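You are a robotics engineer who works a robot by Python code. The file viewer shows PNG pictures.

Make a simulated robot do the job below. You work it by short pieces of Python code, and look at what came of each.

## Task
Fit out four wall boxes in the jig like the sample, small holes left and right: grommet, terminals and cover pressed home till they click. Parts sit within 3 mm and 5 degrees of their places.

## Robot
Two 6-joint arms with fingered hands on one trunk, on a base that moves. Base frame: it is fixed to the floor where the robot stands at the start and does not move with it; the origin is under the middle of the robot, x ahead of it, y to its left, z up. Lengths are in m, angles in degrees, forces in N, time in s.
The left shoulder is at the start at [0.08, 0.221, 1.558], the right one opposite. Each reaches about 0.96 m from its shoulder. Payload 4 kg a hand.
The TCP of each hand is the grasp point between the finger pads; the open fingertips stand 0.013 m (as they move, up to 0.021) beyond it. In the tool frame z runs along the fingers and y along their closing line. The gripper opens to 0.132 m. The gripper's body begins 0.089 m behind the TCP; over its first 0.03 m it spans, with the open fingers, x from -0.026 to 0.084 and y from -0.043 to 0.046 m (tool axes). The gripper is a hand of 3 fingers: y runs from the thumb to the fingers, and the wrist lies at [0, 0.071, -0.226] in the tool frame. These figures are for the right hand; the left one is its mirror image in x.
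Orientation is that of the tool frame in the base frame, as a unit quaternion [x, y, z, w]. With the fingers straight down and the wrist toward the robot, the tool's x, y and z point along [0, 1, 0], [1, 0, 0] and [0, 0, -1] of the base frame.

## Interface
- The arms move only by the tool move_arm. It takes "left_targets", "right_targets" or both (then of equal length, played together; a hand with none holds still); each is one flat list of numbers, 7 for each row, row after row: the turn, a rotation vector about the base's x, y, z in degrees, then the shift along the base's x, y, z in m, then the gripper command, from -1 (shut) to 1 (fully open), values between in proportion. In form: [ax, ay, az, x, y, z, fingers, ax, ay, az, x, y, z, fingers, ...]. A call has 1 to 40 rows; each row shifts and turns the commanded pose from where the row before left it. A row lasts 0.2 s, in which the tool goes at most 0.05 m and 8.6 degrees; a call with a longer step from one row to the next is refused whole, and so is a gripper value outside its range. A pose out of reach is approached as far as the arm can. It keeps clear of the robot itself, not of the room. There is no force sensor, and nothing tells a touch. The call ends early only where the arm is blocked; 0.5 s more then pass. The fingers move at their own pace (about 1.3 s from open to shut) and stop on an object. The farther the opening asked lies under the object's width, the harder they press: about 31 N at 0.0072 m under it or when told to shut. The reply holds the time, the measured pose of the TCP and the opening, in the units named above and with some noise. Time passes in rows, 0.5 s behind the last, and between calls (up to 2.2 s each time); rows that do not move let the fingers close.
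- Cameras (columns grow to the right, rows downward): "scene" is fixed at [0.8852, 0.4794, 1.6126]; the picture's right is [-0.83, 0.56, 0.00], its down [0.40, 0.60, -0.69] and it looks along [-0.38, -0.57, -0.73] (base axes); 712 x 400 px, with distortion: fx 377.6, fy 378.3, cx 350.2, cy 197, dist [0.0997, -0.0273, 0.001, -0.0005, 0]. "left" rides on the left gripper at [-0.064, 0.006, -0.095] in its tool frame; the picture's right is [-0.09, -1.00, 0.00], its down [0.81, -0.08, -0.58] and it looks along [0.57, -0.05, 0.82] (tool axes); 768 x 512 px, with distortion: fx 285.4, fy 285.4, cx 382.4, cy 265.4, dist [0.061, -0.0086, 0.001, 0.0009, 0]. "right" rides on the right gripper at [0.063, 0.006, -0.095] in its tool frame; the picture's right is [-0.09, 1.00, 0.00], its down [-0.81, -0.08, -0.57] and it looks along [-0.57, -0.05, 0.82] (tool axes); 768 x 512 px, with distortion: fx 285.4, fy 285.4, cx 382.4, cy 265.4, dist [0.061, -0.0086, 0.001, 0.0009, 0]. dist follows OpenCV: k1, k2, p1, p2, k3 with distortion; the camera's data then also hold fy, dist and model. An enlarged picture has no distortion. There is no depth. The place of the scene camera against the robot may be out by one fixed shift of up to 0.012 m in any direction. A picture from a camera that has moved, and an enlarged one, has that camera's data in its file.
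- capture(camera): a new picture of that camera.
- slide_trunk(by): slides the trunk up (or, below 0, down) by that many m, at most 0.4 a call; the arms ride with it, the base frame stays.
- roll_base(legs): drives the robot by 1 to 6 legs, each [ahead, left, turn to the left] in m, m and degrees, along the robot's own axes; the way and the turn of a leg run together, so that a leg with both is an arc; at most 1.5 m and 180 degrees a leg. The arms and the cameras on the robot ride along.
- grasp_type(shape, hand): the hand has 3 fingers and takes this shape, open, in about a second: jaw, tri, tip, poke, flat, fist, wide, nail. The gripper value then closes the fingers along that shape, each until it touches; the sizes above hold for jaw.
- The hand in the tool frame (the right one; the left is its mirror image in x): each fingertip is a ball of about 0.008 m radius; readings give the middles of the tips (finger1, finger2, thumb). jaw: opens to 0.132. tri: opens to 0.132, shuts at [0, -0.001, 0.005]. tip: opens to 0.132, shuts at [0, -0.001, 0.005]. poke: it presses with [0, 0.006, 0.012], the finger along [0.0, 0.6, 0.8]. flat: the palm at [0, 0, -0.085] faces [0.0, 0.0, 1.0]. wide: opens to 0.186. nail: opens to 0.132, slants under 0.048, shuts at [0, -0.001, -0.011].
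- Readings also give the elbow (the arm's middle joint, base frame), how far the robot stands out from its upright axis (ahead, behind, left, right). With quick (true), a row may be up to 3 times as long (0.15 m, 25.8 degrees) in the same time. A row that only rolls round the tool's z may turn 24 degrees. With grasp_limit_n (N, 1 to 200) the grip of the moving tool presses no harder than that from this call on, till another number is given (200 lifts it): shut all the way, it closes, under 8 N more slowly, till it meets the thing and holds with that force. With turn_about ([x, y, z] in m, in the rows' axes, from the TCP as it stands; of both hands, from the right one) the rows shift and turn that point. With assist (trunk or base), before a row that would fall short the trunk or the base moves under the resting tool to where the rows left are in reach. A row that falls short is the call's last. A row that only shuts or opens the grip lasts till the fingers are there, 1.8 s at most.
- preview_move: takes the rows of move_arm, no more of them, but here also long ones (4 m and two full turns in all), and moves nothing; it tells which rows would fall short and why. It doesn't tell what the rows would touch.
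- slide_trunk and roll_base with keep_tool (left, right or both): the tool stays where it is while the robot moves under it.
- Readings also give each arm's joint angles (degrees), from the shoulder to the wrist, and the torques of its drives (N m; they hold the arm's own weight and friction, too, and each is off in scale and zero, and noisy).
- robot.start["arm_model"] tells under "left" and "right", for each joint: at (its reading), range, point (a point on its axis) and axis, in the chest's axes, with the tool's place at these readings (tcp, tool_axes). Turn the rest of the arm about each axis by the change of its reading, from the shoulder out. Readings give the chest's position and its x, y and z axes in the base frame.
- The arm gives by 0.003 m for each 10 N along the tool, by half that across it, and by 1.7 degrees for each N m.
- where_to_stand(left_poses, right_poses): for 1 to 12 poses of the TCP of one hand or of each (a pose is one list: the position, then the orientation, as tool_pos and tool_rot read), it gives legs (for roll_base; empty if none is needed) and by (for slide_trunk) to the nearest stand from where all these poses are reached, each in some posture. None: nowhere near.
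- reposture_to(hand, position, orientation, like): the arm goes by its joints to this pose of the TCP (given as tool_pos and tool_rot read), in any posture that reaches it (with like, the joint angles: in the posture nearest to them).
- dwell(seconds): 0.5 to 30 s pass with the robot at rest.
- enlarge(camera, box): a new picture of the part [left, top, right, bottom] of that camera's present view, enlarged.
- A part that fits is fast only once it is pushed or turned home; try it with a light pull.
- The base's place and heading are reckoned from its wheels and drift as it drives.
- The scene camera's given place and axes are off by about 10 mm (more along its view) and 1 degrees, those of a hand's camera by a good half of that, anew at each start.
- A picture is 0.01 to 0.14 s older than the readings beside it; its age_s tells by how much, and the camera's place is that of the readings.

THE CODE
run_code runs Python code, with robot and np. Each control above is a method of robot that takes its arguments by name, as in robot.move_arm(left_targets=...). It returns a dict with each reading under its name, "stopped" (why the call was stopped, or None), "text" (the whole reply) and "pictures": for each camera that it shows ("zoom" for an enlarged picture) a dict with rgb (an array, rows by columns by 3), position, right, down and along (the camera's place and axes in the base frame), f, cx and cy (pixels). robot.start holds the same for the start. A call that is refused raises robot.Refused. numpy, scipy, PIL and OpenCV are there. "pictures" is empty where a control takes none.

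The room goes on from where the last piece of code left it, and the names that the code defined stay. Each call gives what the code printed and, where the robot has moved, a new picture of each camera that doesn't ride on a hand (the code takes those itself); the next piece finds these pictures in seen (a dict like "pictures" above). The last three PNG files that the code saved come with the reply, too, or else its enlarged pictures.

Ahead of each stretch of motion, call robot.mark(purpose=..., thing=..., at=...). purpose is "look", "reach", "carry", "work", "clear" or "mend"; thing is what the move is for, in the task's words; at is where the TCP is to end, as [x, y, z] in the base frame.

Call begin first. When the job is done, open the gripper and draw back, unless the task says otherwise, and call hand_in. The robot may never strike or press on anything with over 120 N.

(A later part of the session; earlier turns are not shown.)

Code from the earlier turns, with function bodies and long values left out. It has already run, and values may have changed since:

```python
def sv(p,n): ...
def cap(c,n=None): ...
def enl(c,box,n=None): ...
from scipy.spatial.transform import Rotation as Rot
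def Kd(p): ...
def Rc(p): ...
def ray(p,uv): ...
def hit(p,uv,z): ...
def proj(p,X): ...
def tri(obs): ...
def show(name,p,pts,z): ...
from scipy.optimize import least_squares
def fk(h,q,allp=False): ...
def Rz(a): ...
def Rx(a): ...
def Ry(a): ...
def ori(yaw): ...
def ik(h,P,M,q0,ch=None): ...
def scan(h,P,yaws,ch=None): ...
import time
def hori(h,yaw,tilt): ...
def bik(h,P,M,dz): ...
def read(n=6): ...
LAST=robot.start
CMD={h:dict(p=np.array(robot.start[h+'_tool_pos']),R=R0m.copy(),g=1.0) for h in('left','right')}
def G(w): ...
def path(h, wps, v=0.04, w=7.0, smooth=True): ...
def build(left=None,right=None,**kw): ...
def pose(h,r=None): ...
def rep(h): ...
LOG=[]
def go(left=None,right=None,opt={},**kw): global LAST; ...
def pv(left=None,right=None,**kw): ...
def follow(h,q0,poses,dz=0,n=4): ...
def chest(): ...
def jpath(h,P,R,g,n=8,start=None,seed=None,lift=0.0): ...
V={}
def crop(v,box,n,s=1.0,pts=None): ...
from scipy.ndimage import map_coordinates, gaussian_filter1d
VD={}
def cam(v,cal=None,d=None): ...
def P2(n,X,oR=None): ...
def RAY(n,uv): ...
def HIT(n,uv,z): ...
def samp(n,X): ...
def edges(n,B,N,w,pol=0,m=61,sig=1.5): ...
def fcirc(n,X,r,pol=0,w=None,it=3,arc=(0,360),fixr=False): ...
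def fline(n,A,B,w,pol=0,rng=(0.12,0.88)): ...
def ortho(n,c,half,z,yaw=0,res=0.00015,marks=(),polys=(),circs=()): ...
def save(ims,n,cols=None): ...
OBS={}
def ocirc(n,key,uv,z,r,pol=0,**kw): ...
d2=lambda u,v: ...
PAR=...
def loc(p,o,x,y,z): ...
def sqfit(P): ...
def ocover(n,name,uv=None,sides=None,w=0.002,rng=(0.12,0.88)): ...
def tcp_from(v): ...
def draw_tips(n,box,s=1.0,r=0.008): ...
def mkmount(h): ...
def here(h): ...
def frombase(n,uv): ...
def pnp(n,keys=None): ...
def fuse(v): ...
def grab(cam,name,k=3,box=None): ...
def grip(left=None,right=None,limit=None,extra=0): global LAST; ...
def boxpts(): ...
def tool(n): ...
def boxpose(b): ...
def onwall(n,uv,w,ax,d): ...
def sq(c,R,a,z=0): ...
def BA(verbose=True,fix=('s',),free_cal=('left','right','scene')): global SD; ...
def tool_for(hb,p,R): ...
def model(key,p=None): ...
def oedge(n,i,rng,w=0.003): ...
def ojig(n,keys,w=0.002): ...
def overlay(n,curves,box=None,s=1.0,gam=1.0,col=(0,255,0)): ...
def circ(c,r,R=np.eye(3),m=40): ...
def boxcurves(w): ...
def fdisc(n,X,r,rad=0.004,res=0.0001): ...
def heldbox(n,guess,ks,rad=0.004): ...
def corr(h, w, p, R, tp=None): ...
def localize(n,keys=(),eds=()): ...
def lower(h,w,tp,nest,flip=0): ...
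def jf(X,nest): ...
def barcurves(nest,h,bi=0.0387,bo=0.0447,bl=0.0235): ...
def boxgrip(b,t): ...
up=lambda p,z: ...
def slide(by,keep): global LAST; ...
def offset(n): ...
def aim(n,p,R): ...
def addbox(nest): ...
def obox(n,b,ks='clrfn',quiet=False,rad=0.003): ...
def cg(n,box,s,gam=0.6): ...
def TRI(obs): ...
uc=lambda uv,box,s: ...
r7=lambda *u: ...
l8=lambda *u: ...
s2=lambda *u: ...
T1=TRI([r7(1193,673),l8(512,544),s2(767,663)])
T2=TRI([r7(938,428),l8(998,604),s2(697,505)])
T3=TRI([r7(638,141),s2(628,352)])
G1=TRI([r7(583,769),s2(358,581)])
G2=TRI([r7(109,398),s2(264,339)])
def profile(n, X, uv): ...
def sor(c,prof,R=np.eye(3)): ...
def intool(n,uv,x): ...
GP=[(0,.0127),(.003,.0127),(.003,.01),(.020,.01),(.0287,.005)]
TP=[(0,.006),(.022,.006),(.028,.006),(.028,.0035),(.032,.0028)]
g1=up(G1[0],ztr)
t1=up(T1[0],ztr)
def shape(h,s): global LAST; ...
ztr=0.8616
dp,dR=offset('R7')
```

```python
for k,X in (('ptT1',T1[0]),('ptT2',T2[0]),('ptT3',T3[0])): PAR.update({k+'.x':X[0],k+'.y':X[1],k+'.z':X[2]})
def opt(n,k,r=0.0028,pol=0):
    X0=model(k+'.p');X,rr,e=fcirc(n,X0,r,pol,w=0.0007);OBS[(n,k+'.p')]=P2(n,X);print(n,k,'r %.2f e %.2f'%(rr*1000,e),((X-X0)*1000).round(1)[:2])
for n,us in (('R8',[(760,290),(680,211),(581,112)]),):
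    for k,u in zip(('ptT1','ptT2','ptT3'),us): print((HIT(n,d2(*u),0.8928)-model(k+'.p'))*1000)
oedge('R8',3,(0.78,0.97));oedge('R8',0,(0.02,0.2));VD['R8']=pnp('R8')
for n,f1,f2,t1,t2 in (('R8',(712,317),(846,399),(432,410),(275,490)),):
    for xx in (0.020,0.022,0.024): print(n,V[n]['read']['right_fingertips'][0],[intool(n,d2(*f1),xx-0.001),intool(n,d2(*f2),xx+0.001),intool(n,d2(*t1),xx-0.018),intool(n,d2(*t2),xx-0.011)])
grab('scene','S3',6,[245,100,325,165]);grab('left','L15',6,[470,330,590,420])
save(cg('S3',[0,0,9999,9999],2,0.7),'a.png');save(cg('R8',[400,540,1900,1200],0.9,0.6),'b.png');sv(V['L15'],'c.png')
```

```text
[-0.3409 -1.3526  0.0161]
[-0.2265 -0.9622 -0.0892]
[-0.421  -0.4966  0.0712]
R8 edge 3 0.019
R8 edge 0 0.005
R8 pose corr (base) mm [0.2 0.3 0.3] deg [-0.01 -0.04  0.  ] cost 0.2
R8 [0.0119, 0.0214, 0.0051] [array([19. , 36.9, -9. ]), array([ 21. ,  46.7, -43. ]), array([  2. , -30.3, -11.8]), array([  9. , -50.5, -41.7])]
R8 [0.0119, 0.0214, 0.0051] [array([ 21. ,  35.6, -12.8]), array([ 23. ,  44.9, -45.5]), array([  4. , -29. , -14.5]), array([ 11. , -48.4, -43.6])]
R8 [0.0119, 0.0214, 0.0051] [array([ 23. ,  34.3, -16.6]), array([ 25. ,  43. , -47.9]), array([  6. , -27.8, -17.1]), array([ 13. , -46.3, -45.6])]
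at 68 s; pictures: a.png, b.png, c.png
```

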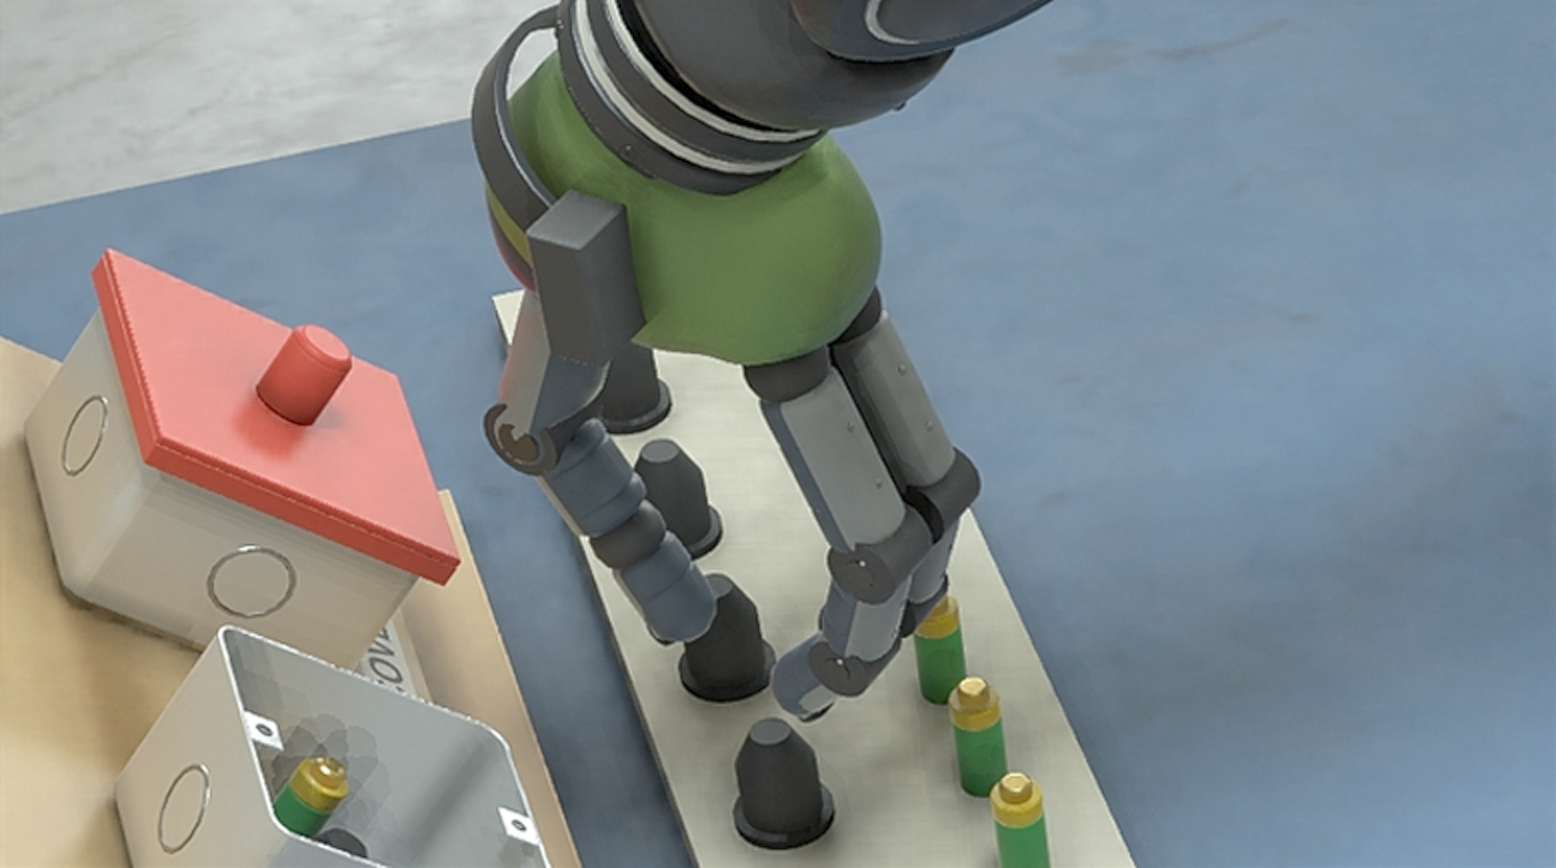

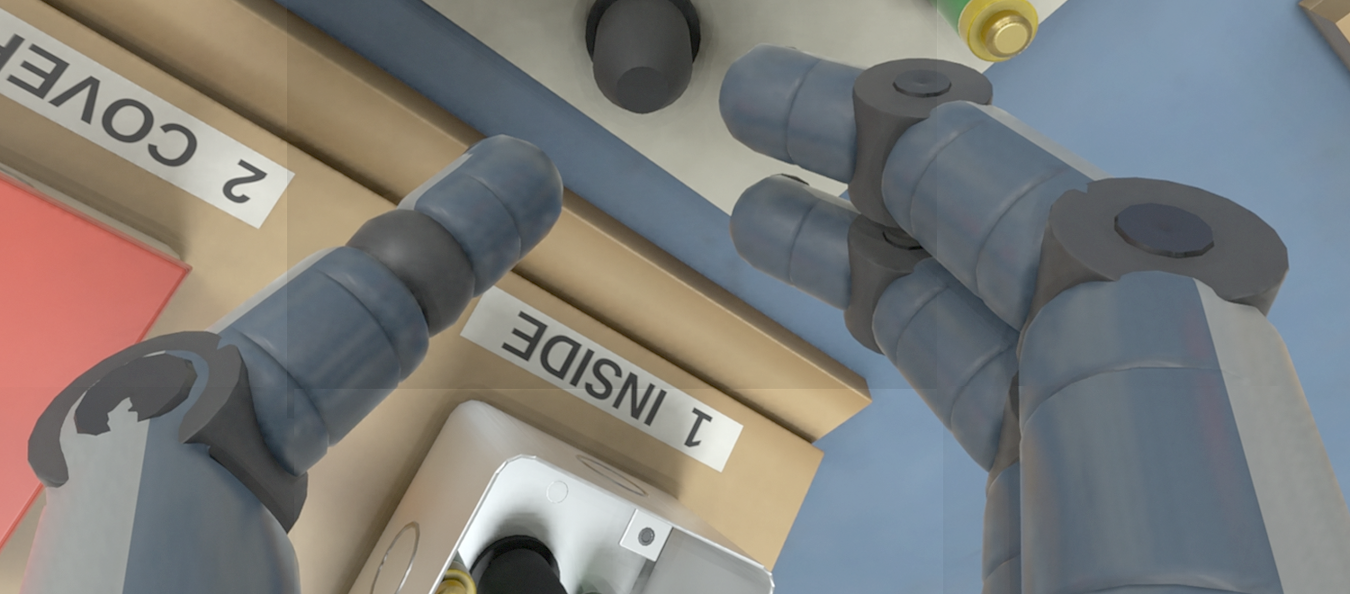

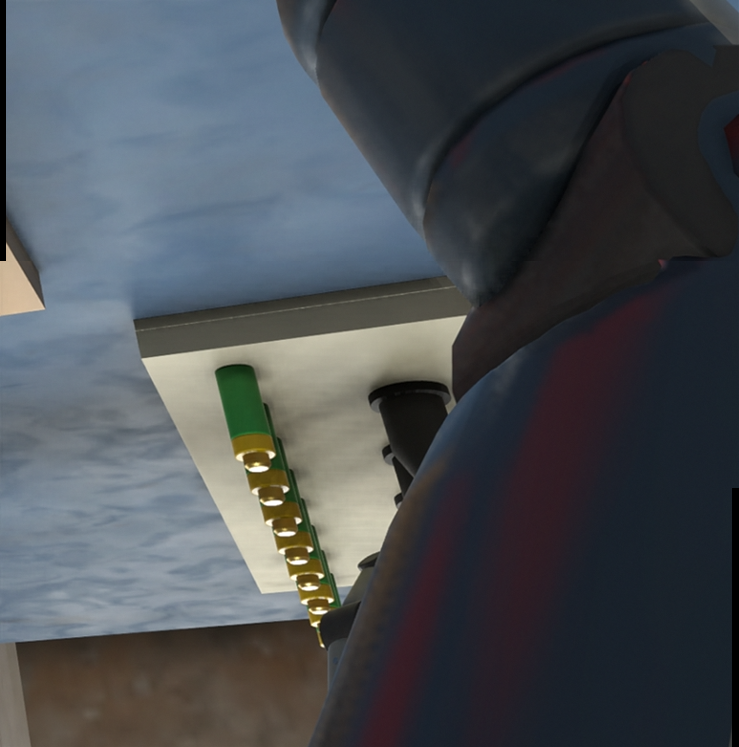

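```python
tp,tR=tool('R8')
def joint(ub,us,ball=False):
    def f(x):
        w=0 if ball else x[2]
        return np.r_[P2('R8',tp+tR@np.array([w,x[0],x[1]])/1000)-uc(ub,(400,540),0.9),P2('S3',tp+tR@np.array([-w,x[0],x[1]])/1000)-uc(us,(0,0),2)]
    s=least_squares(f,[0,-10,15]);return s.x.round(1),s.fun.round(1)
print('DIP',joint((922,82),(838,664)));print('PIP',joint((1165,226),(858,573)));print('IP',joint((412,270),(628,535),True));print('MP',joint((135,390),(516,442)))
```

```text
DIP (array([36.7, -9.6, 19.7]), array([ 0.2,  0.4, -1.1,  1.4]))
PIP (array([ 47.6, -41.7,  20.6]), array([-0. , -0.1,  0.3, -0.7]))
IP (array([-31.4, -13. ,  15. ]), array([-0. , -0.3,  0.2, -0.8]))
MP (array([-52.5, -39.5,   7.7]), array([ 0. , -0.3,  0.1, -1.3]))
at 68 s; pictures: none, as the robot has not moved
```

```python
rowsF=[];rowsT=[]
for n,f1,f2,t1,t2 in (('R1',(872,315),(978,421),(305,430),(178,540)),('R4',(802,314),(934,411),(362,424),(200,522)),('R6',(783,314),(917,408),(373,420),(212,522)),('R8',(712,315.5),(847,395.5),(429,420),(275,487))):
    w=V[n]['read']['right_opening']*1000
    a=np.r_[w/2+8,intool(n,d2(*f1),0.0197)[1:],intool(n,d2(*f2),0.0206)[1:]];b=np.r_[-(w/2+9),intool(n,d2(*t1),0.)[1:],intool(n,d2(*t2),0.0077)[1:]];rowsF.append(a);rowsT.append(b)
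    print(a,b,np.hypot(a[0]-a[1],5-a[2]).round(1),np.hypot(a[1]-a[3],a[2]-a[4]).round(1),np.hypot(b[0]-b[1],4-b[2]).round(1),np.hypot(b[1]-b[3],b[2]-b[4]).round(1))
rowsF=np.array(rowsF);rowsT=np.array(rowsT)
PF=[np.polyfit(rowsF[:,0],rowsF[:,k],2) for k in range(1,5)];PT=[np.polyfit(rowsT[:,0],rowsT[:,k],1 if k<3 else 2) for k in range(1,5)]
for y in (8,11,14,21): print(y,[round(np.polyval(p,y),1) for p in PF],[round(np.polyval(p,-y),1) for p in PT])
def hand_spheres(yf,yt,y2=None,m=7):
    S=[];lab=[]
    def chain(x,y,z0,PP,rs,name):
        v=[np.polyval(p,y) for p in PP];J=np.array([[x,y,z0],[x,v[0],v[1]],[x,v[2],v[3]],[x,np.sign(y)*30,-98]])
        for k in range(3):
            for s in np.linspace(0,1,m): S.append(np.r_[J[k]+(J[k+1]-J[k])*s,rs[k]]);lab.append(name+str(k))
    chain(12,yf,5,PF,(8.2,9.2,10.5),'f');chain(-12,yf if y2 is None else y2,5,PF,(8.2,9.2,10.5),'g');chain(0,-yt,4,PT,(8.5,9.7,11),'t')
    return np.array(S),lab
def sphcurves(n,C,r):
    o=cam(n)[0];out=[]
    for X,rr in zip(C,r):
        d=X-o;d/=np.linalg.norm(d);a=np.cross(d,[.3,.5,.8]);a/=np.linalg.norm(a);out.append(circ(X,rr,np.array([a,np.cross(d,a),d]).T))
    return out
S,lab=hand_spheres(21.4,22.4,m=3);Cw=tp+S[:,:3]/1000@tR.T
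save(overlay('S3',sphcurves('S3',Cw,S[:,3]/1000),s=3,gam=.7),'a.png')
k=[i for i,l in enumerate(lab) if l[1]!='2']
save(overlay('R8',sphcurves('R8',Cw[k],S[k,3]/1000),s=0.9,gam=.6),'b.png')
```

```text
[ 63.05  66.4  -15.9   60.7  -49.4 ] [-64.05 -63.5  -13.1  -63.6  -50.5 ] 21.2 34.0 17.1 37.4
[ 42.   54.2 -12.8  56.8 -46.8] [-43.  -48.7 -12.5 -62.2 -46.9] 21.6 34.1 17.5 37.0
[ 37.6  50.7 -12.   55.1 -45.8] [-38.6 -46.3 -11.3 -59.8 -47.1] 21.5 34.1 17.1 38.3
[ 21.55  36.6   -9.7   47.6  -41.8 ] [-22.55 -31.2  -13.1  -52.3  -39.7 ] 21.0 33.9 19.2 34.0
8 [np.float64(22.0), np.float64(-7.7), np.float64(38.7), np.float64(-37.2)] [np.float64(-21.2), np.float64(-12.3), np.float64(-40.9), np.float64(-31.2)]
11 [np.float64(25.4), np.float64(-8.1), np.float64(40.9), np.float64(-38.3)] [np.float64(-23.5), np.float64(-12.3), np.float64(-43.6), np.float64(-33.2)]
14 [np.float64(28.7), np.float64(-8.6), np.float64(42.9), np.float64(-39.4)] [np.float64(-25.8), np.float64(-12.3), np.float64(-46.0), np.float64(-35.1)]
21 [np.float64(36.0), np.float64(-9.6), np.float64(47.3), np.float64(-41.6)] [np.float64(-31.2), np.float64(-12.4), np.float64(-51.2), np.float64(-39.0)]
at 68 s; pictures: a.png, b.png
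```

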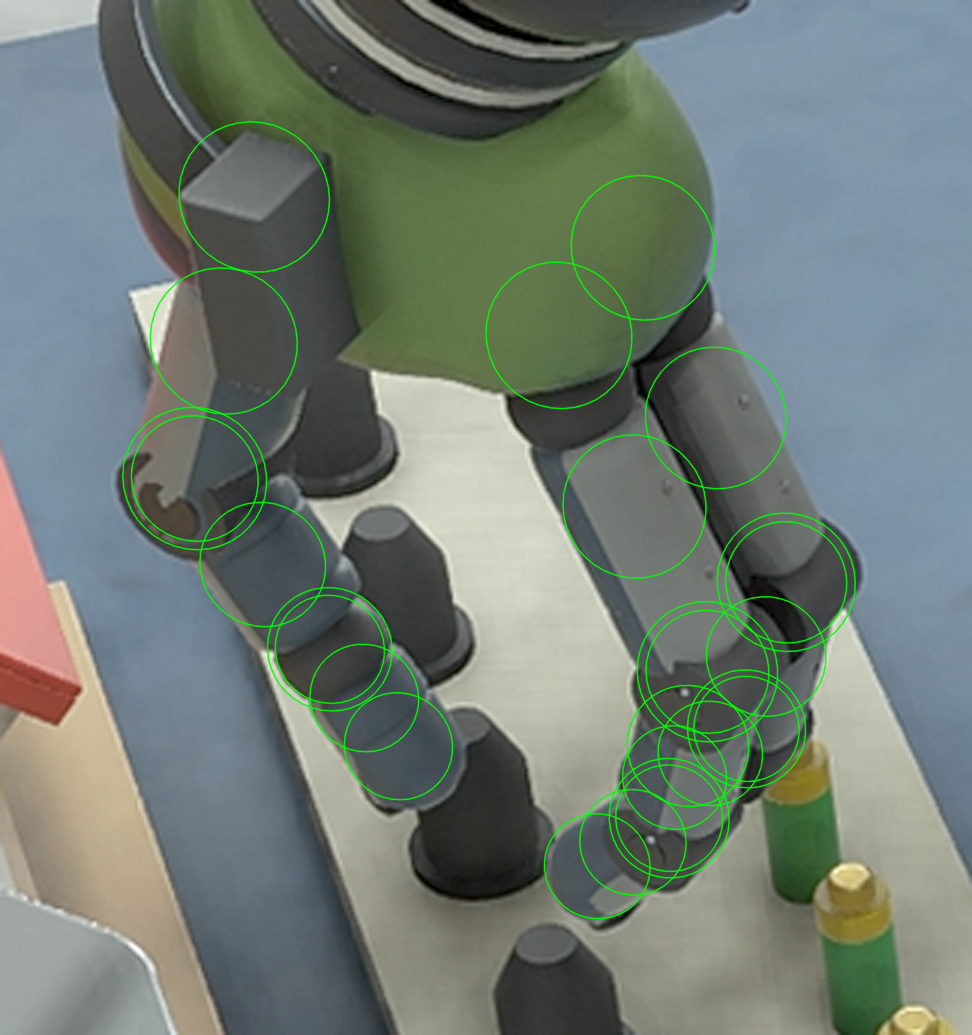

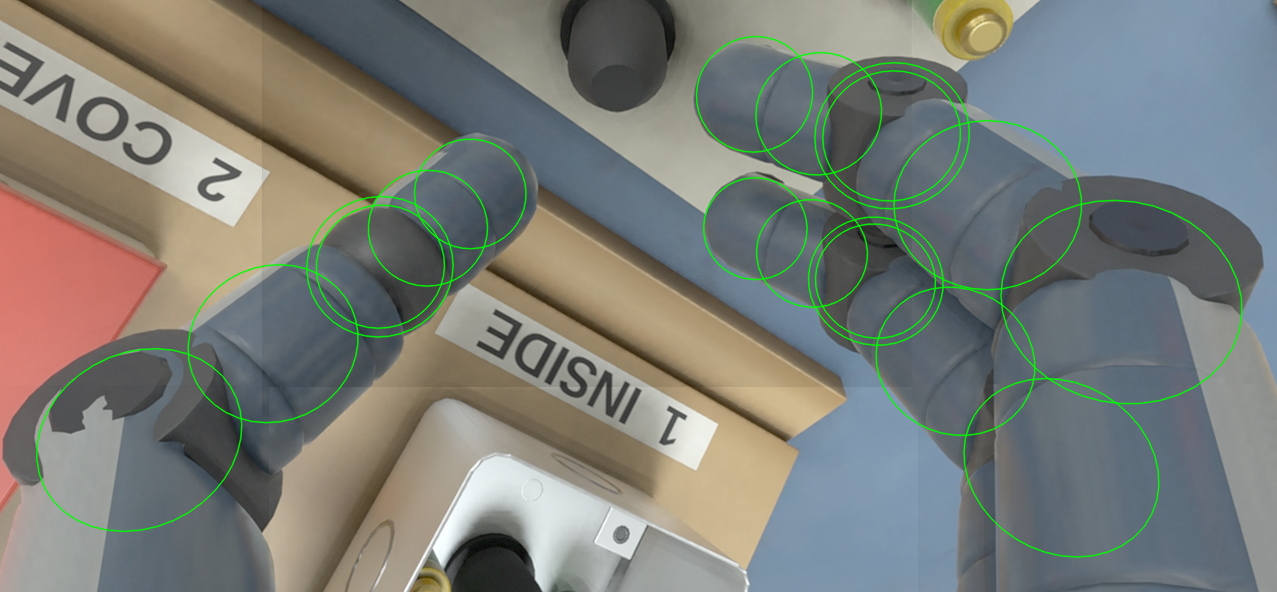

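```python
def hand_spheres(yf,yt,y2=None,m=6):
    S=[];lab=[]
    def chain(x,J,rs,name):
        J=np.array([[x,a,b] for a,b in J])
        for k in range(3):
            for s in np.linspace(0,1,m if k else 4): S.append(np.r_[J[k]+(J[k+1]-J[k])*s,rs[k]]);lab.append(name+str(k))
    def fj(y): v=[np.polyval(p,y) for p in PF];return [(y,5),(v[0],v[1]),(v[2],v[3]),(30,-92)]
    d=yt-22.4
    chain(12,fj(yf),(8.0,8.8,10.5),'f');chain(-12,fj(yf if y2 is None else y2),(8.0,8.8,10.5),'g')
    chain(0,[(-yt,4),(-31.4-0.88*d,-13-0.06*d),(-52.5-0.6*d,-39.5-0.28*d),(-32,-92)],(9,9.7,11),'t')
    return np.array(S),lab
def sd_wall(P,inner=36.7):
    q=np.abs(P[:,:2])-(37.5-6.5);d2_=np.linalg.norm(np.maximum(q,0),axis=1)+np.minimum(q.max(1),0)-6.5   # signed distance to the outer outline
    t=37.5-inner;dh=np.abs(d2_+t/2)-t/2;dz=P[:,2]-49
    return np.where(dz>0,np.hypot(np.maximum(dh,0),dz),np.where(d2_>0,-d2_-t,dh))
def sd_lug(P):
    q=np.abs(np.c_[np.abs(P[:,0])-32.6,P[:,1],P[:,2]-48.5])-[4.1,4.7,.5];return np.linalg.norm(np.maximum(q,0),axis=1)+np.minimum(q.max(1),0)
def sd_sor(P,c,prof):
    r=np.hypot(P[:,0]-c[0],P[:,1]-c[1]);Q=np.c_[r,P[:,2]-c[2]];d=np.full(len(P),1e9)
    for a,b in zip(prof[:-1],prof[1:]):
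        a=np.array(a,float);b=np.array(b,float);t=np.clip((Q-a)@(b-a)/((b-a)@(b-a)),0,1);d=np.minimum(d,np.linalg.norm(Q-a-t[:,None]*(b-a),axis=1))
    return d
GPR=[(12.3,0),(12.3,2.5),(9.5,2.5),(9.5,19),(5,27.5),(0,27.5)];TPR=[(6,0),(6,27.5),(3.5,27.5),(3.5,31.3),(0,31.3)]
def clear(S,p,R,grom=True,other=None,det=False,lab=None):
    P=p+S[:,:3]@R.T;D={'wall':sd_wall(P)-S[:,3],'lug':sd_lug(P)-S[:,3]}
    if grom: D['grom']=sd_sor(P,(0,0,0),GPR)-S[:,3]
    if other is not None: D['term']=sd_sor(P,(0,other,0),TPR)-S[:,3]
    if det: return {k:(round(v.min(),1),lab[v.argmin()]) for k,v in D.items()}
    return min(v.min() for v in D.values())
# grommet: V grip, centre 2.2 mm toward the thumb
for hb in (19,22,25,28):
  for op in (0,3):
    S,lab=hand_spheres(12.5+op,13.5+op);best=[]
    for phi in (90,75,60,45):
        b=max((clear(S,np.array([0,0,hb])-R@np.array([0,1.7,4.6]),R,grom=False),t) for t in range(-10,31,2) for R in [ori(phi)@Rx(-t)])
        best.append((phi,round(b[0],1),b[1]))
    print('ball height',hb,'open',op,best)
print((ori(0)@Rx(-10))[:,2])
```

```text
ball height 19 open 0 [(90, np.float64(-7.4), -2), (75, np.float64(-7.8), 0), (60, np.float64(-7.2), 0), (45, np.float64(-3.4), 2)]
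ball height 19 open 3 [(90, np.float64(-9.0), -2), (75, np.float64(-8.7), 0), (60, np.float64(-7.6), 0), (45, np.float64(-4.3), 2)]
ball height 22 open 0 [(90, np.float64(-6.6), -2), (75, np.float64(-6.3), -2), (60, np.float64(-5.2), 0), (45, np.float64(-2.1), 2)]
ball height 22 open 3 [(90, np.float64(-7.9), -4), (75, np.float64(-8.7), 0), (60, np.float64(-6.8), 2), (45, np.float64(-3.4), 4)]
ball height 25 open 0 [(90, np.float64(-4.7), -2), (75, np.float64(-5.4), 0), (60, np.float64(-3.9), 2), (45, np.float64(-1.8), 2)]
ball height 25 open 3 [(90, np.float64(-6.4), 0), (75, np.float64(-6.8), 0), (60, np.float64(-5.4), 2), (45, np.float64(-1.9), 4)]
ball height 28 open 0 [(90, np.float64(-3.3), -2), (75, np.float64(-3.5), 0), (60, np.float64(-2.2), 2), (45, np.float64(-1.9), 0)]
ball height 28 open 3 [(90, np.float64(-4.8), -2), (75, np.float64(-5.1), 2), (60, np.float64(-4.7), 2), (45, np.float64(-1.7), 4)]
[ 0.1736  0.     -0.9848]
at 68 s; pictures: none, as the robot has not moved
```

```python
for hb in (19,22,25,28,31):
  for op in (0,2.5):
    S,lab=hand_spheres(12.5+op,13.5+op)
    f=lambda phi,t,det=False:clear(S,np.array([0,0,hb])-ori(phi)@Rx(-t)@np.array([0,1.7,4.6]),ori(phi)@Rx(-t),grom=False,det=det,lab=lab)
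    b=max((f(phi,t),phi,t) for phi in range(36,60,1) for t in range(-10,25,1))
    print(hb,op,np.round(b,1),f(b[1],b[2],True), f(45,8,True))
```

```text
19 0 [-3.4 45.   2. ] {'wall': (np.float64(-3.4), 'f1'), 'lug': (np.float64(-0.0), 'g1')} {'wall': (np.float64(-9.0), 't1'), 'lug': (np.float64(-2.5), 'g1')}
19 2.5 [-4.2 45.   2. ] {'wall': (np.float64(-4.2), 'f1'), 'lug': (np.float64(1.4), 'g1')} {'wall': (np.float64(-9.1), 't1'), 'lug': (np.float64(-1.0), 'g1')}
22 0 [-1.8 45.   3. ] {'wall': (np.float64(-1.8), 'f1'), 'lug': (np.float64(-0.8), 'g1')} {'wall': (np.float64(-6.4), 't1'), 'lug': (np.float64(-2.7), 'g1')}
22 2.5 [-3.2 45.   4. ] {'wall': (np.float64(-3.2), 't1'), 'lug': (np.float64(-0.0), 'g1')} {'wall': (np.float64(-6.1), 't1'), 'lug': (np.float64(-1.9), 'g1')}
25 0 [-1.6 47.   3. ] {'wall': (np.float64(-1.6), 'f1'), 'lug': (np.float64(-1.2), 'g1')} {'wall': (np.float64(-3.5), 't1'), 'lug': (np.float64(-3.6), 'g1')}
25 2.5 [-1.8 45.   4. ] {'wall': (np.float64(-1.8), 'f1'), 'lug': (np.float64(-1.1), 'g1')} {'wall': (np.float64(-4.9), 't1'), 'lug': (np.float64(-2.3), 'g1')}
28 0 [-0.5 50.   4. ] {'wall': (np.float64(-0.5), 'f1'), 'lug': (np.float64(-0.3), 'g1')} {'wall': (np.float64(-1.9), 't1'), 'lug': (np.float64(-3.3), 'g1')}
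28 2.5 [-1.2 46.   5. ] {'wall': (np.float64(-1.2), 'f1'), 'lug': (np.float64(-1.1), 'g1')} {'wall': (np.float64(-3.0), 't1'), 'lug': (np.float64(-2.6), 'g1')}
31 0 [-0.3 52.   4. ] {'wall': (np.float64(-0.2), 'f1'), 'lug': (np.float64(-0.3), 'g1')} {'wall': (np.float64(0.3), 't1'), 'lug': (np.float64(-3.9), 'g1')}
31 2.5 [-0.8 49.   5. ] {'wall': (np.float64(-0.7), 'f1'), 'lug': (np.float64(-0.8), 'g1')} {'wall': (np.float64(-0.5), 't1'), 'lug': (np.float64(-3.4), 'g1')}
at 68 s; pictures: none, as the robot has not moved
```

```python
from scipy.optimize import differential_evolution
def term_pose(x,mode,L,drop,op=0):
    # x: azimuth, terminal tilt about box x, about box y, hand tilt about tool x, about tool y
    phi,a,b,al,be=x
    Rt=Rx(a)@Ry(b);tip=np.array([0,25,drop]);gp=tip+Rt@[0,0,L]
    R=Rt@ori(phi)@Rx(al)@Ry(be if mode!='V' else 0)
    if mode=='V': S,lab=hand_spheres(8.3+op,9.3+op);c=np.array([0,3.5,4.7])
    else: S,lab=hand_spheres(11+op,12+op);c=np.array([6.2*mode,-0.1,4.5])
    return S,lab,gp-R@c,R,Rt
def opt_term(mode,L,drop,tmax,almax=20,bemax=25,lug=True,op=1.5,grom=True,seed=0):
    Ss=[term_pose([0]*5,mode,L,drop,o)[:2] for o in(0,op)];S=np.vstack([s[0] for s in Ss]);lab=Ss[0][1]*2
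    c=np.array([0,3.5,4.7]) if mode=='V' else np.array([6.2*mode,-0.1,4.5])
    def pose_(x):
        phi,tl,dr,al,be=x;Rt=Rot.from_rotvec(np.radians(tl)*np.array([np.cos(np.radians(dr)),np.sin(np.radians(dr)),0])).as_matrix()
        R=Rt@ori(phi)@Rx(al)@Ry(be if mode!='V' else 0);return np.array([0,25,drop])+Rt@[0,0,L]-R@c,R
    def f(x):
        p,R=pose_(x);P=p+S[:,:3]@R.T;d=np.minimum(sd_wall(P),sd_lug(P)) if lug else sd_wall(P)
        if grom: d=np.minimum(d,sd_sor(P,(0,0,0),GPR))
        return -(d-S[:,3]).min()
    r=differential_evolution(f,[(-180,180),(0,tmax+1e-3),(-100,100),(-almax,almax+1e-3),(-bemax,bemax+1e-3)],seed=seed,popsize=12,maxiter=60,tol=1e-3,polish=False)
    return round(-r.fun,1),r.x.round(0),{k:(float(v[0]),v[1]) for k,v in clear(S,*pose_(r.x),det=True,lab=lab).items()}
t=time.time()
for mode in('V',1):
    for drop in(0,5):
        for tm in(0,12):
            print(mode,'drop',drop,'tiltmax',tm,opt_term(mode,32,drop,tm))
print(time.time()-t)
```

```text
V drop 0 tiltmax 0 (np.float64(-5.2), array([-25.,   0.,  31.,  12., -16.]), {'wall': (-5.2, 'f0'), 'lug': (-3.3, 'g1'), 'grom': (-0.8, 'g0')})
V drop 0 tiltmax 12 (np.float64(-2.1), array([-17.,  12.,  51., -18.,  -1.]), {'wall': (-2.1, 'f0'), 'lug': (-1.5, 'g1'), 'grom': (-2.1, 'g0')})
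V drop 5 tiltmax 0 (np.float64(-4.6), array([-29.,   0.,  32.,  17.,  18.]), {'wall': (-4.6, 'f0'), 'lug': (-2.3, 'g1'), 'grom': (1.9, 'g0')})
V drop 5 tiltmax 12 (np.float64(-0.0), array([-20.,  12.,  32., -17.,  10.]), {'wall': (-0.0, 't1'), 'lug': (3.5, 'g1'), 'grom': (-0.0, 'g0')})
1 drop 0 tiltmax 0 (np.float64(-1.5), array([-17.,   0., -68.,  -3.,  -5.]), {'wall': (-1.5, 'f1'), 'lug': (-1.3, 'g1'), 'grom': (-1.5, 'g0')})
1 drop 0 tiltmax 12 (np.float64(-0.9), array([-23.,  10., -27.,   0., -21.]), {'wall': (-0.9, 'f1'), 'lug': (1.3, 'g1'), 'grom': (-0.9, 'g0')})
1 drop 5 tiltmax 0 (np.float64(1.0), array([-19.,   0.,   9.,  -3.,   2.]), {'wall': (1.0, 't1'), 'lug': (1.0, 'g1'), 'grom': (1.0, 'g0')})
1 drop 5 tiltmax 12 (np.float64(2.0), array([-23.,   8., -36.,   2., -11.]), {'wall': (2.0, 't1'), 'lug': (4.0, 'g1'), 'grom': (2.0, 'g0')})
13.107345342636108
at 68 s; pictures: none, as the robot has not moved
```

```python
print('sample cover corner',TRI([('R6',d2(362,345)),('S2',np.array([159,237]))]),TRI([('R6',d2(141,215)),('S2',np.array([118,147]))]))
print('sample lug',TRI([('R6',d2(551,471)),('S2',np.array([185,344]))]))
print('cover edge dir',TRI([('R6',d2(362,345)),('R8',d2(305,418))]),TRI([('R6',d2(551,471)),('R8',d2(559,568))]))
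Gs=[G1[0],G2[0],HIT('R7',d2(281,66),0.8893),HIT('S1',np.array([413,187]),0.8893)];print(np.array(Gs))
Ts=[T1[0]+(T3[0]-T1[0])/2*i for i in range(8)];print(np.array(Ts))
save(overlay('S1',[c for g_ in Gs for c in sor(up(g_,ztr),[(0,.0123),(.0277,.005)])]+[c for g_ in Ts for c in sor(up(g_,ztr),[(0,.006),(.0312,.003)])],s=3),'a.png')
```

```text
sample cover corner (array([ 0.6047, -0.3799,  0.9221]), [0.16, 0.64]) (array([ 0.5864, -0.4609,  0.9223]), [2.07, 8.27])
sample lug (array([ 0.6347, -0.2806,  0.9265]), [0.04, 0.15])
cover edge dir (array([ 0.6079, -0.3813,  0.9178]), [0.27, 0.19]) (array([ 0.6342, -0.281 ,  0.927 ]), [0.15, 0.11])
[[ 0.5564 -0.3182  0.8893]
 [ 0.5416 -0.3762  0.8894]
 [ 0.5278 -0.4319  0.8893]
 [ 0.512  -0.491   0.8893]]
[[ 0.5184 -0.2646  0.8928]
 [ 0.5091 -0.3013  0.8928]
 [ 0.4999 -0.338   0.8927]
 [ 0.4907 -0.3747  0.8927]
 [ 0.4814 -0.4114  0.8927]
 [ 0.4722 -0.4481  0.8926]
 [ 0.463  -0.4848  0.8926]
 [ 0.4538 -0.5215  0.8926]]
at 68 s; pictures: a.png
```

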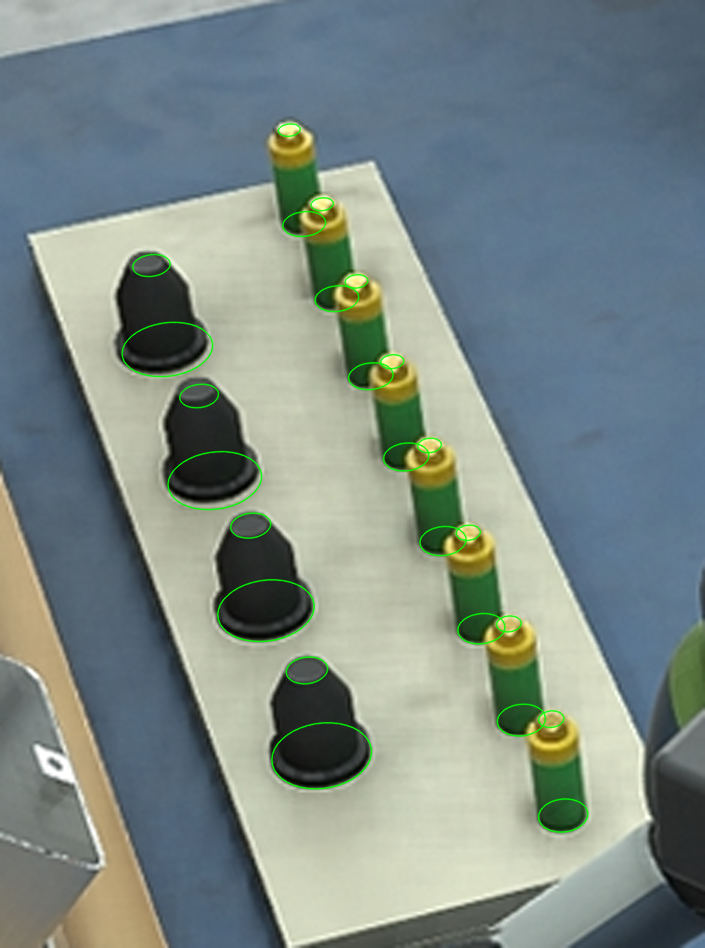

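```python
def gtop(n,X,rad=0.003):
    X,rr,e=fcirc(n,X,0.005,0,w=0.0012);return X,rr,e
X=HIT('R8',uc((637,88),(400,540),0.9),0.8893);print(X,gtop('R8',X),G1[0])
Xg,rr,e=gtop('R8',X)
RG=ori(120)@Rx(-3);CG=np.array([0,0.0022,0.0046])
def gromgrip(X,hb=0.0195): return up(X,ztr+hb)-RG@CG,RG
pg,Rg=aim('R8',*gromgrip(Xg))
robot.mark(purpose='reach',thing='grommet',at=pg.tolist())
go(None,[(pg+[0,0,0.025],Rg,None,0.012),(pg,Rg,None,0.012)])
grab('right','R9',4,[250,130,520,330]);save(cg('R9',[0,0,9999,9999],1,0.55),'a.png')
zz=enl('scene',[262,125,312,178],'zz.png')
```

```text
[ 0.5566 -0.3197  0.8893] (array([ 0.5567, -0.3186,  0.8893]), np.float64(0.004976453904331343), np.float64(0.05618406627232175)) [ 0.5564 -0.3182  0.8893]
right t 69.2 pos [ 0.5569 -0.3207  0.8864] err mm [-0.6  3.7  1.9] rot err [-0.15  0.2   0.15] open 0.027 q [6.1, 11.7, 0.0, 71.0, -33.3, -63.0, -115.9] chest z 1.5574
at 69 s; pictures: scene, a.png, zz.png
```

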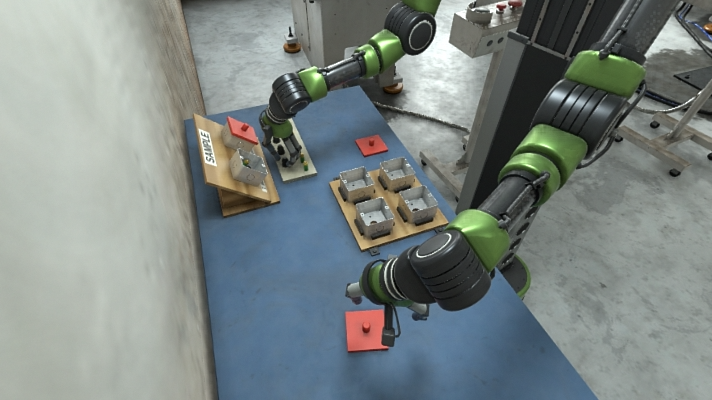

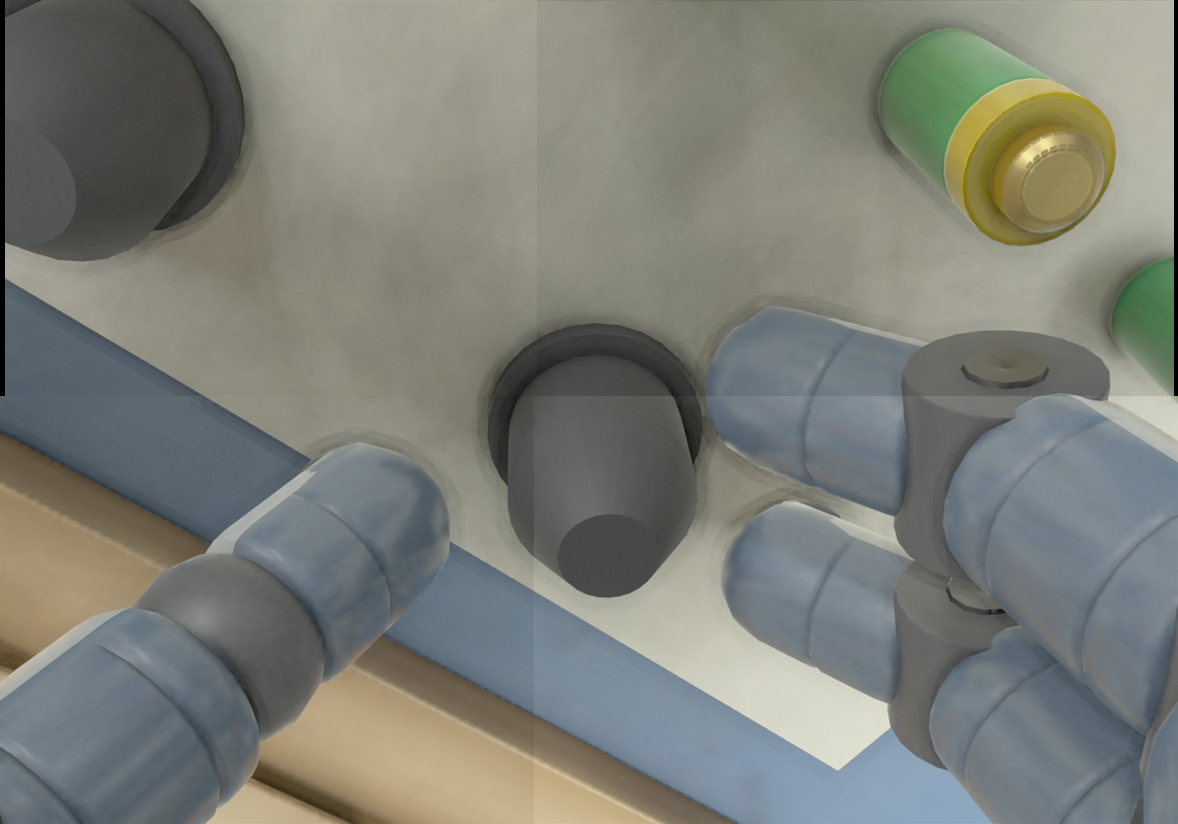

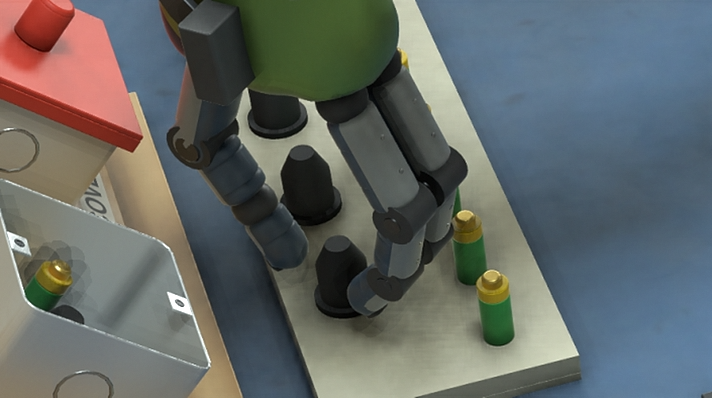

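```python
def sor_samples(n,p,R,feats):
    o=cam(n)[0];ol=R.T@(o-p);a0=np.arctan2(ol[1],ol[0]);D=np.hypot(ol[0],ol[1]);X=[];N=[];ids=[]
    for i,ft in enumerate(feats):
        if ft[0]=='arc':
            _,z,r,lo,hi=ft[:5];a=a0+np.radians(np.linspace(lo,hi,max(6,int(abs(hi-lo)/6))));nn=np.c_[np.cos(a),np.sin(a),0*a];x=nn*r+[0,0,z];t=np.c_[-np.sin(a),np.cos(a),0*a]
        else:
            _,z0,z1,r,sd=ft[:5];a=a0+sd*np.arccos(min(r/D,1));z=np.linspace(z0,z1,16);nn=np.tile([np.cos(a),np.sin(a),0],(16,1));x=nn*r+np.outer(z,[0,0,1]);t=np.tile([0,0,1.],(16,1))
        X.append(x);N.append(np.stack([nn,t],1));ids+=[i]*len(x)
    return np.vstack(X),np.vstack(N),np.array(ids)
def img_edges(n,u,nn,w,pols):
    t=np.arange(-w,w+.01,0.5);q=u[:,None]+nn[:,None]*t[None,:,None];im=V[n]['rgb']
    I=np.stack([map_coordinates(im[...,k],[q[...,1],q[...,0]],order=1,output=float) for k in range(3)],-1);I=np.sqrt(I+4)*16
    g=gaussian_filter1d(I,2.0,axis=1,order=1,mode='nearest')*2
    s=np.array([np.linalg.norm(gg,axis=1) if pl is None else gg@np.array(pl,float) for gg,pl in zip(g,pols)])
    k=np.clip(s[:,1:-1].argmax(1)+1,1,len(t)-2);i=np.arange(len(u));a,b,c=s[i,k-1],s[i,k],s[i,k+1]
    return t[k]+0.5*np.clip(0.5*(a-c)/np.minimum(a-2*b+c,-1e-9),-1,1),b
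def fit_sor(views,p,R,ws=(10,5,3),free='xyzab',prior=(5,5,5,6,6),verbose=True):
    # views: {name: feats}
    p=np.array(p,float);idx=['xyzab'.index(c) for c in free];tot=np.zeros(5)
    def app(x,p,R):
        d=np.zeros(5);d[idx]=x;dR=Rot.from_rotvec(np.radians([d[3],d[4],0])).as_matrix();c=p+R@[0,0,0.018];return c+dR@(p-c)+d[:3]/1000,dR@R,d
    for w in ws:
        data=[]
        for n,feats in views.items():
            X,N,ids=sor_samples(n,p,R,feats);W=p+X@R.T;u=P2(n,W);tt=P2(n,W+1e-4*N[:,1]@R.T)-u;no=P2(n,W+1e-4*N[:,0]@R.T)-u
            nn=np.c_[tt[:,1],-tt[:,0]];nn/=np.linalg.norm(nn,axis=1)[:,None];nn*=np.sign((nn*no).sum(1))[:,None]
            d,s=img_edges(n,u,nn,w*V[n]['f']/1140*0.1/np.linalg.norm(cam(n)[0]-p)*1.0+1.5,[feats[i][5] if len(feats[i])>5 else None for i in ids]);ok=s>1.0
            data.append((n,X[ok],nn[ok],(u+nn*d[:,None])[ok],ids[ok]))
        def f(x):
            pp,RR,d=app(x,p,R);return np.r_[np.concatenate([((P2(n,pp+X@RR.T)-e)*nn).sum(1) for n,X,nn,e,_ in data]),((tot+d)/np.array(prior))[idx]]
        s=least_squares(f,np.zeros(len(idx)),loss='cauchy',f_scale=0.8);p,R,d=app(s.x,p,R);tot+=d
    if verbose:
        k=0;out=[]
        for n,X,nn,e,ids in data:
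            r=s.fun[k:k+len(X)];k+=len(X);out.append((n,[(int(i),round(float(np.median(r[ids==i])),1),round(float(np.std(r[ids==i])),1)) for i in np.unique(ids)]))
        print('fit',p,'tilt',np.degrees(R[:2,2]).round(1),out)
    return p,R
def sor_curves(n,p,R,feats):
    X,N,ids=sor_samples(n,p,R,feats);return [p+X[ids==i]@R.T for i in np.unique(ids)]
W3=[1,1,1]
GH=0.0277
def gfe(side=True): return [('arc',GH,.005,-170,170),('arc',0.0,.0123,-60,60,W3)]+([('line',.008,.017,.0095,1,W3),('line',.008,.017,.0095,-1,W3)] if side else [])
p,R=fit_sor({'R9':gfe()},up(Xg,ztr),np.eye(3),free='xyz')
save(overlay('R9',sor_curves('R9',p,R,gfe())+sor(p,[(.0025,.0123),(.019,.0095)],R),s=3,gam=.5),'a.png')
tp,tR=tool('R9');print((tR.T@(p+R@[0,0,0.0195]-tp)*1000).round(1))
```

```text
fit [ 0.5558 -0.3193  0.8631] tilt [0. 0.] [('R9', [(0, 0.6, 1.2), (1, 0.0, 0.2), (2, -0.8, 1.4), (3, -0.3, 1.1)])]
[0.8 2.7 3.2]
at 69 s; pictures: a.png
```

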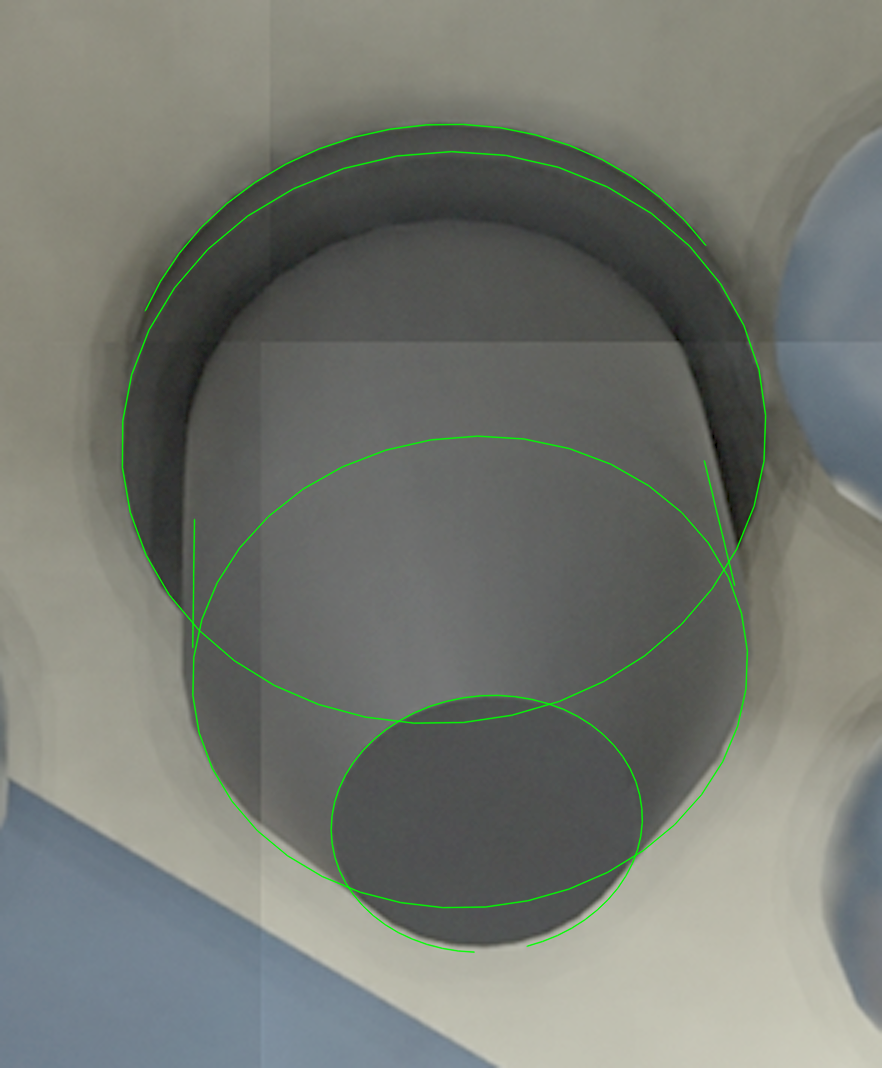

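```python
def gfe(GH,rf,hf,hc,rb=0.010): return [('arc',GH,.005,-170,170),('arc',0.0,rf,-60,60,W3),('line',hc-.005,hc-.0005,rb,1,W3),('line',hc-.005,hc-.0005,rb,-1,W3),('arc',hc,rb,100,125,W3),('arc',hc,rb,-125,-100,W3)]
ims=[]
for GH,rf,hf,hc in((0.027,0.0125,0.002,0.017),(0.028,0.0125,0.002,0.018)):
    p,R=fit_sor({'R9':gfe(GH,rf,hf,hc)},up(Xg,ztr),np.eye(3),free='xyz')
    ims.append(overlay('R9',sor(p,[(0,rf),(hf,rf),(hf,.01),(hc,.01),(GH,.005)],R),s=2.2,gam=.5))
    print((tR.T@(p+R@[0,0,0.0175]-tp)*1000).round(1))
save(ims,'a.png')
save([overlay('L8',sor(up(G1[0],G1[0][2]-0.027),[(0,rf),(hf,rf),(hf,.01),(.017,.01),(.027,.005)]),s=3,gam=.5),overlay('S3',sor(up(G1[0],G1[0][2]-0.027),[(0,rf),(hf,rf),(hf,.01),(.017,.01),(.027,.005)]),s=5,gam=.5)],'b.png')
```

```text
fit [ 0.5558 -0.3192  0.8635] tilt [0. 0.] [('R9', [(0, 0.8, 1.2), (1, -0.2, 0.5), (2, 0.5, 2.0), (3, -1.3, 0.7), (4, 0.2, 0.2), (5, 1.7, 0.4)])]
[0.7 2.7 4.8]
fit [ 0.5567 -0.3188  0.8612] tilt [0. 0.] [('R9', [(0, 0.3, 0.9), (1, -0.1, 0.2), (2, 0.0, 1.5), (3, -2.8, 2.4), (4, 0.5, 0.2), (5, 0.2, 0.2)])]
[-0.3  2.4  7.1]
at 69 s; pictures: a.png, b.png
```

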